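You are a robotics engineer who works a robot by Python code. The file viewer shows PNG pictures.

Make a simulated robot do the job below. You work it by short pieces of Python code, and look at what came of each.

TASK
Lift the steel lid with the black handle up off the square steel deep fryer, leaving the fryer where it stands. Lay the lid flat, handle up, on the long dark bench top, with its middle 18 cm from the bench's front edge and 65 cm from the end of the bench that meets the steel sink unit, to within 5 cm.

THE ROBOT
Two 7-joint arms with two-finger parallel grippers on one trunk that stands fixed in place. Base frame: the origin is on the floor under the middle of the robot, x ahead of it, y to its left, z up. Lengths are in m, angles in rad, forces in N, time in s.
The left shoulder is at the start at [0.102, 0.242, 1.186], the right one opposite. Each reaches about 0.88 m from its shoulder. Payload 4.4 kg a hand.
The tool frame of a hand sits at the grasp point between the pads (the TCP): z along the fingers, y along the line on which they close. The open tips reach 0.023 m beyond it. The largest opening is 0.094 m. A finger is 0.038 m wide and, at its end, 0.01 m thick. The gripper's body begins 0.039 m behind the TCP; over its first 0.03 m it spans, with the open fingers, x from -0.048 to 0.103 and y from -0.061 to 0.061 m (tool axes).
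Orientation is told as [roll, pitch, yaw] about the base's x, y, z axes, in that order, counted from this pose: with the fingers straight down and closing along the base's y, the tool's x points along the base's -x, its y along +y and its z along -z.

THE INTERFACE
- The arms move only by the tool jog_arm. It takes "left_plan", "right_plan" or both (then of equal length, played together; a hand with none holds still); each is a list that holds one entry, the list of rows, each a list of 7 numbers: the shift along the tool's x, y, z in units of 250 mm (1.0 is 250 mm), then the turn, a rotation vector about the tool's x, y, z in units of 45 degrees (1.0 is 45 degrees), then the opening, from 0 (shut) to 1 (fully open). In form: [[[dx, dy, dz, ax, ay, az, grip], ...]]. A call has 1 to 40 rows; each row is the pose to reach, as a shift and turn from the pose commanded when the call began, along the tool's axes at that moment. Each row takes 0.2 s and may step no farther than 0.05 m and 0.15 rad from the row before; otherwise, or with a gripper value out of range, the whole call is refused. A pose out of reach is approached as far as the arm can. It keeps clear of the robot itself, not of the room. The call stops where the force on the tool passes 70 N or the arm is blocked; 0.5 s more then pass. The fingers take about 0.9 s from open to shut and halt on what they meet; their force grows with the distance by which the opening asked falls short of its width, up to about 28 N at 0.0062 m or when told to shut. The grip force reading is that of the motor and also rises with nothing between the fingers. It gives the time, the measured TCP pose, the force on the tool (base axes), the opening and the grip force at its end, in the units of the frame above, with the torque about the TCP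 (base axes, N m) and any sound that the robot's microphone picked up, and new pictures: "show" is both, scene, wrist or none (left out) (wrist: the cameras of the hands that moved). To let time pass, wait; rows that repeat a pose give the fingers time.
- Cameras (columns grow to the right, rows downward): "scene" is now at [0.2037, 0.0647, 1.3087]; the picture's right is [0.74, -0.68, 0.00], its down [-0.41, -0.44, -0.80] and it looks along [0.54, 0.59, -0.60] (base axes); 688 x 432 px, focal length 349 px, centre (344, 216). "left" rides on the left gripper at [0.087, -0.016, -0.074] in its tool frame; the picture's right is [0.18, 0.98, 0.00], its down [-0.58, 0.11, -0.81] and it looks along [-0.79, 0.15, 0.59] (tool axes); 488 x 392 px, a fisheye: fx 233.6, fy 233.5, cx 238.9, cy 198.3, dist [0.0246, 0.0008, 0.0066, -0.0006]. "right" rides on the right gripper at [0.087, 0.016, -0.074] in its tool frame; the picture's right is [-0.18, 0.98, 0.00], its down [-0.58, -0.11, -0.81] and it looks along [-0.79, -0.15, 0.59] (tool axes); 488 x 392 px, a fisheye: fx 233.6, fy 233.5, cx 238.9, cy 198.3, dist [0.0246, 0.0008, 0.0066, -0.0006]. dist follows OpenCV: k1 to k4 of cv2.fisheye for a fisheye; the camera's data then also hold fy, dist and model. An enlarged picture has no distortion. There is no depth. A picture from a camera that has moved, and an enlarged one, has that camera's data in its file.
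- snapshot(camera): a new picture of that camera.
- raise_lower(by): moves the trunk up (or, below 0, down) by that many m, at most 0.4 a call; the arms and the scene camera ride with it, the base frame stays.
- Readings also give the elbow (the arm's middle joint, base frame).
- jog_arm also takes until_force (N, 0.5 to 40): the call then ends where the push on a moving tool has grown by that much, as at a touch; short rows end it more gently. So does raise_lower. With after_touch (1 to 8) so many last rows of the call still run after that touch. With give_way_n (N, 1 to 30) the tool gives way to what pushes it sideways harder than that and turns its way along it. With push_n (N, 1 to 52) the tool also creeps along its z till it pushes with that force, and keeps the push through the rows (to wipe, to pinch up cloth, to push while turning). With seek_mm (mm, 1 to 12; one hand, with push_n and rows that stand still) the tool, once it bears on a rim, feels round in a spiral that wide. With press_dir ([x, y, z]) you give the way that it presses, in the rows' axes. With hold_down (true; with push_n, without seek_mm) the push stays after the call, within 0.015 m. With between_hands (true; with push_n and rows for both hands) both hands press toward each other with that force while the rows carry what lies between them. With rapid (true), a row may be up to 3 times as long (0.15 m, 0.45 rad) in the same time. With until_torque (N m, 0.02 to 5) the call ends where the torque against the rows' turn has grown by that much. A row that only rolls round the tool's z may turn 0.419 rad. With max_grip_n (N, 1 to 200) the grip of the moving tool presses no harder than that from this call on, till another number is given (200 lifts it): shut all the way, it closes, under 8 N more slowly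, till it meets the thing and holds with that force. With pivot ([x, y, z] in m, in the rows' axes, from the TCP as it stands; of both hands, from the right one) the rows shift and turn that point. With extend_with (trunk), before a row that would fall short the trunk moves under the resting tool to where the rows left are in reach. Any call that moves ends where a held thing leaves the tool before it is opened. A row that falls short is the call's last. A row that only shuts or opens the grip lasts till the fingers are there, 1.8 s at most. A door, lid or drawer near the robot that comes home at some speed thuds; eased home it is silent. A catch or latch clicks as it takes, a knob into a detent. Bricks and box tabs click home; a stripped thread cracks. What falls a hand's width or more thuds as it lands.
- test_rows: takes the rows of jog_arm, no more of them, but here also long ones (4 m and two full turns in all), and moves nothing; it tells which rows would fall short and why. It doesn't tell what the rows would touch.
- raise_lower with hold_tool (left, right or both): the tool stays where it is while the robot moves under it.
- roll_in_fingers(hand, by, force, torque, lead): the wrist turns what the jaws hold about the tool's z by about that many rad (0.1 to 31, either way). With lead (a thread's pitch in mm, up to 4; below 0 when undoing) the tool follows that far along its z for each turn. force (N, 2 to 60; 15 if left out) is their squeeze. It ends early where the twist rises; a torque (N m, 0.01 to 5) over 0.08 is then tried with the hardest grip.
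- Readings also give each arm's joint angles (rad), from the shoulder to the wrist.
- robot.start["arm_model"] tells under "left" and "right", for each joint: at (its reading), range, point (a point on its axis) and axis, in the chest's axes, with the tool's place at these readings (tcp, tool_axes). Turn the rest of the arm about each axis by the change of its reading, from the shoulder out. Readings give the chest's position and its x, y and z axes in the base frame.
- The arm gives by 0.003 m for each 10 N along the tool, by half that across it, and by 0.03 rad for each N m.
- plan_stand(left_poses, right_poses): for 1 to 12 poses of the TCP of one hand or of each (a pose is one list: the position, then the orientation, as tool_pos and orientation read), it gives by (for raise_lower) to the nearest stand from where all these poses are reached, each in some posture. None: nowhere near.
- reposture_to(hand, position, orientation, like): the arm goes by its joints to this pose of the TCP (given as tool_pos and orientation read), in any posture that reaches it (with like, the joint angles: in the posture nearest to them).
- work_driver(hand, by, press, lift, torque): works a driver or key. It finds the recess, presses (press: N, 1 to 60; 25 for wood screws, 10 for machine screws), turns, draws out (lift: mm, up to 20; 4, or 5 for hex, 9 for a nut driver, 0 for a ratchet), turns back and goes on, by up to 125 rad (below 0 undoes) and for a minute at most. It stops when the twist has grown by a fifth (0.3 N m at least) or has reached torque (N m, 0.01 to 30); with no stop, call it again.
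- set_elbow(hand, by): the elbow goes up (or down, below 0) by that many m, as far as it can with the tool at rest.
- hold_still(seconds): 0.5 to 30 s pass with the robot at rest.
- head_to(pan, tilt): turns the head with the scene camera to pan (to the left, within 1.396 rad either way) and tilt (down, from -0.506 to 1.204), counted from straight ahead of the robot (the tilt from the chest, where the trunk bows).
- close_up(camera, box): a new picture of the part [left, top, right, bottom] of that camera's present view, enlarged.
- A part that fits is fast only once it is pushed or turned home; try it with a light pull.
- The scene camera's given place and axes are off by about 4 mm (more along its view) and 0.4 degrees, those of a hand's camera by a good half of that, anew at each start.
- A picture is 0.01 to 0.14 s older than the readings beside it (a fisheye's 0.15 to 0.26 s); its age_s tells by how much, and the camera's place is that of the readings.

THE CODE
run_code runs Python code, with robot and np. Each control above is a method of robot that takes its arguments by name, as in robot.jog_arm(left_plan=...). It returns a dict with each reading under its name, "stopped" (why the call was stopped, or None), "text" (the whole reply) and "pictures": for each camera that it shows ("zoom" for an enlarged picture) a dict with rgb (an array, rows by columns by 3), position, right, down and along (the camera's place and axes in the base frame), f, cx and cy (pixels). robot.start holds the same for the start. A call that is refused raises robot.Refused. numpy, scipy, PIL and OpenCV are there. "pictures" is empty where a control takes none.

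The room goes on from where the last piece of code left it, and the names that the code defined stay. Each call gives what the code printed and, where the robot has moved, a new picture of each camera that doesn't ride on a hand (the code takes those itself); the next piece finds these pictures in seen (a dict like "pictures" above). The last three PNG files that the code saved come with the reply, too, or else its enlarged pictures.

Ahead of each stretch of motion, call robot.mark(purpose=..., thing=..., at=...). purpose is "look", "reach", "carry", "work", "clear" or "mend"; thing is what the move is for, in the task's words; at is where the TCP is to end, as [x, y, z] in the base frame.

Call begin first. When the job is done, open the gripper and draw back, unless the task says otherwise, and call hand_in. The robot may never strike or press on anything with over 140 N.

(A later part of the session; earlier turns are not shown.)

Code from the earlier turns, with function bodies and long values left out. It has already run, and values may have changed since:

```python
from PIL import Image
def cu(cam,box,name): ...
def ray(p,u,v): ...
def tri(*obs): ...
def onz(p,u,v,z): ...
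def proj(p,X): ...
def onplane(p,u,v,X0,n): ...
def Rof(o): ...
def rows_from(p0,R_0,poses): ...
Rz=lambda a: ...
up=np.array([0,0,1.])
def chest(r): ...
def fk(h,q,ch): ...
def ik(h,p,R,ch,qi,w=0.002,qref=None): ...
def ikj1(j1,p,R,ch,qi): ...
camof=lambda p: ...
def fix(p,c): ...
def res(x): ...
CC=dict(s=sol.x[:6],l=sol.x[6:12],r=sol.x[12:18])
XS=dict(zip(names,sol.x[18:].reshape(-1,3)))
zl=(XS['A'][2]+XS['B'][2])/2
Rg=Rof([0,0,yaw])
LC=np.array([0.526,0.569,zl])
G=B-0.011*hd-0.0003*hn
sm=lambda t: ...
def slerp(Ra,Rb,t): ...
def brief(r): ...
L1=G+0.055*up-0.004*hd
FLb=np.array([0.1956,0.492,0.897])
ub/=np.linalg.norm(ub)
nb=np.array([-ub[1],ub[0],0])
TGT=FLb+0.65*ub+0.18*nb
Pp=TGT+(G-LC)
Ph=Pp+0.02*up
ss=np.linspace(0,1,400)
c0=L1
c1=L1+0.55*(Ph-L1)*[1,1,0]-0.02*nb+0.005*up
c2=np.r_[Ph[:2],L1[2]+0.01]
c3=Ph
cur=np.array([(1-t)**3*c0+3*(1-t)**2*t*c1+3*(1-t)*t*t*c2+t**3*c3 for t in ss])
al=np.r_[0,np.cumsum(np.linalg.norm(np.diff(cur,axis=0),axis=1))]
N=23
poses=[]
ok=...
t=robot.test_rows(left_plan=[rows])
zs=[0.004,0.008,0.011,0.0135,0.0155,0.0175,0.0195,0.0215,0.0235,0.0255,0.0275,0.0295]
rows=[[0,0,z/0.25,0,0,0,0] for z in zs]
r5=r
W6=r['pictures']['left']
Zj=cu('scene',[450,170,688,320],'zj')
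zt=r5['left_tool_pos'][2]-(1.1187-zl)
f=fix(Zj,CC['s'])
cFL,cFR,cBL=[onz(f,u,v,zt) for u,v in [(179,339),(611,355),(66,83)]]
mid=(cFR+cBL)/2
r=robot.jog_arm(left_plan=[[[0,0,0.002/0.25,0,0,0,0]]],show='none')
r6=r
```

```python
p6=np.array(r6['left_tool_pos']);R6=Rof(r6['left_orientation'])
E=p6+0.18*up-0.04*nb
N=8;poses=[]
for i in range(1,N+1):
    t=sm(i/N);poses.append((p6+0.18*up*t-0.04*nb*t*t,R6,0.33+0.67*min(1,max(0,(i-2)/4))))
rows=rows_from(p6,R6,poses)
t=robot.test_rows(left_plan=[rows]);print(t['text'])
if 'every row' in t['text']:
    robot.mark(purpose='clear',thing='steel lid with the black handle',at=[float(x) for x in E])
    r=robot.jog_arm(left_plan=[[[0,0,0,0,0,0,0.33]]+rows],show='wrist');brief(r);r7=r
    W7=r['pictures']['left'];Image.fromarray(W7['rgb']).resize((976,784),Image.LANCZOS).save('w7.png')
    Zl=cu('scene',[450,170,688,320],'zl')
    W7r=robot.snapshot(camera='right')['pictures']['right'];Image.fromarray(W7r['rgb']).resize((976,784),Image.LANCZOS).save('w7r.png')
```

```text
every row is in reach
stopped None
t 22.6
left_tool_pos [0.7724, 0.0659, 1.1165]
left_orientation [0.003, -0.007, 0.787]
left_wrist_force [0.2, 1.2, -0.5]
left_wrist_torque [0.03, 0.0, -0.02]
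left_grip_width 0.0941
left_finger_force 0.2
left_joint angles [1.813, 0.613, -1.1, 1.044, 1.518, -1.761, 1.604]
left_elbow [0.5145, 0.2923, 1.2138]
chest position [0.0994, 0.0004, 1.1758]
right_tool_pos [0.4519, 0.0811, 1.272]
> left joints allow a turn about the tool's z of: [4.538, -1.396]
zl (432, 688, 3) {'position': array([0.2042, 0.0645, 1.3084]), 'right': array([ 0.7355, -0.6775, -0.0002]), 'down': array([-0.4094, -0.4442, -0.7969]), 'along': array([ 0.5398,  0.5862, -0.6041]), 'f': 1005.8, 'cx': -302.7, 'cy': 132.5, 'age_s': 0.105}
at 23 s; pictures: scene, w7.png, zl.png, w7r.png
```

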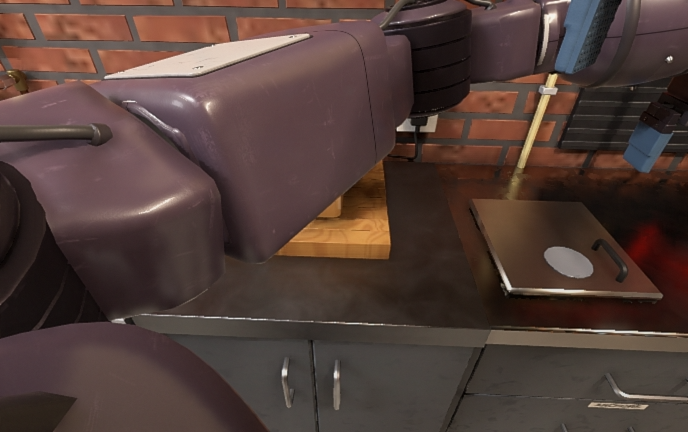

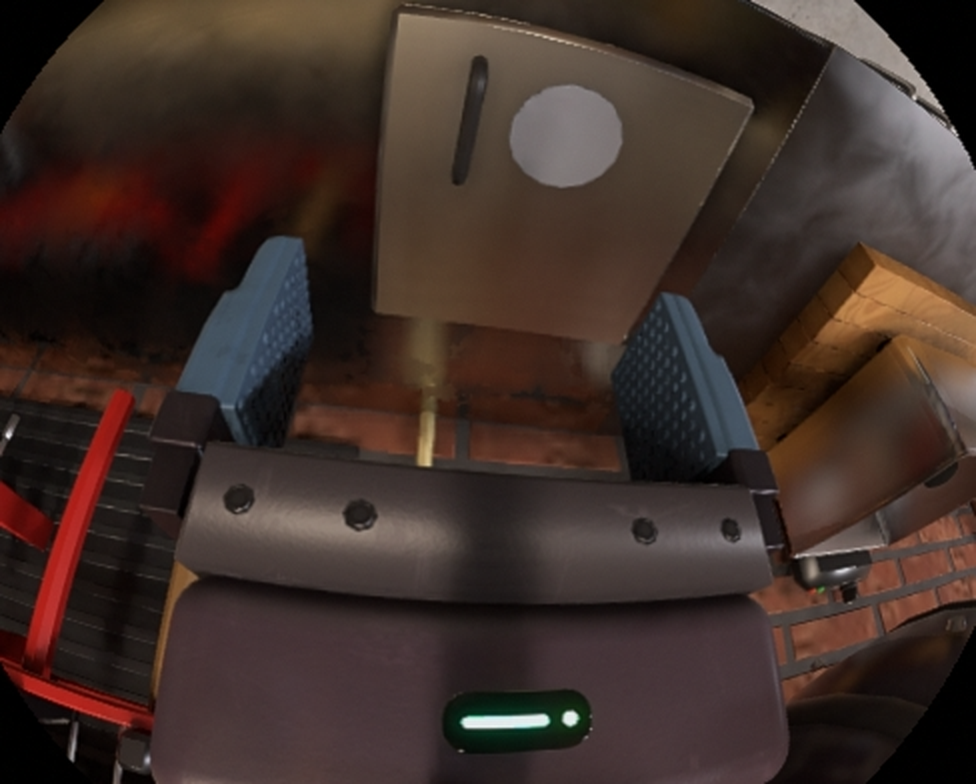

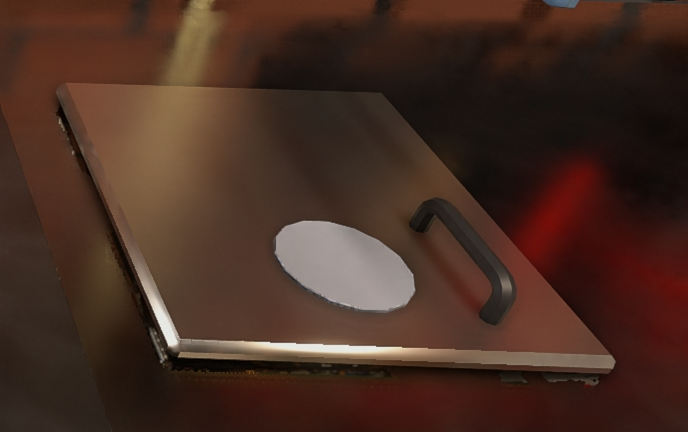

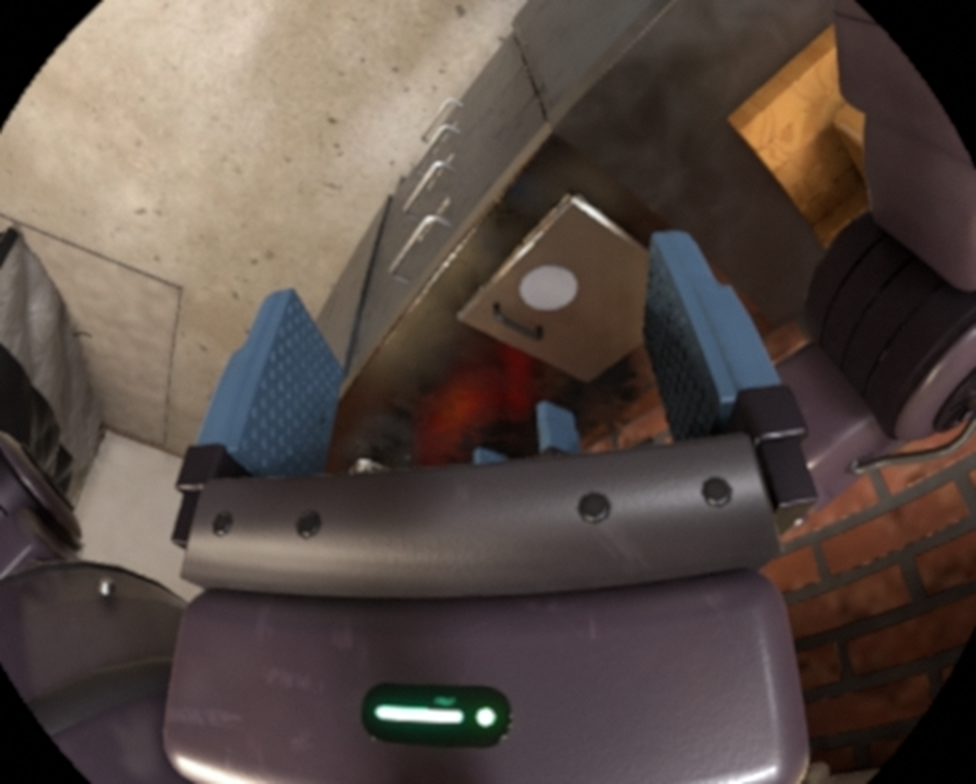

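```python
fs=fix(Zl,CC['s']);fl=fix(W7,CC['l'])
C4=np.array([tri((fs,*a),(fl,b[0]/2,b[1]/2))[0] for a,b in [((179,339),(750,108)),((611,355),(400,13)),((381,93),(378,313)),((66,83),(622,344))]])
m=C4.mean(0);print(C4,'from sink end',(m-FLb)@ub,'from front',(m-FLb)@nb)
print('fryer green lamp predicted',2*proj(fl,XS['green']),'seen about (820,590)')
```

```text
[[ 0.624   0.1517  0.9115]
 [ 0.7759 -0.0003  0.9109]
 [ 0.9357  0.1629  0.9137]
 [ 0.7831  0.3125  0.9148]] from sink end 0.6493261867547767 from front 0.17873954845108633
fryer green lamp predicted [818.094  589.6069] seen about (820,590)
at 23 s; pictures: none, as the robot has not moved
```

Request:
hand_in()

```text
Handed in.
```

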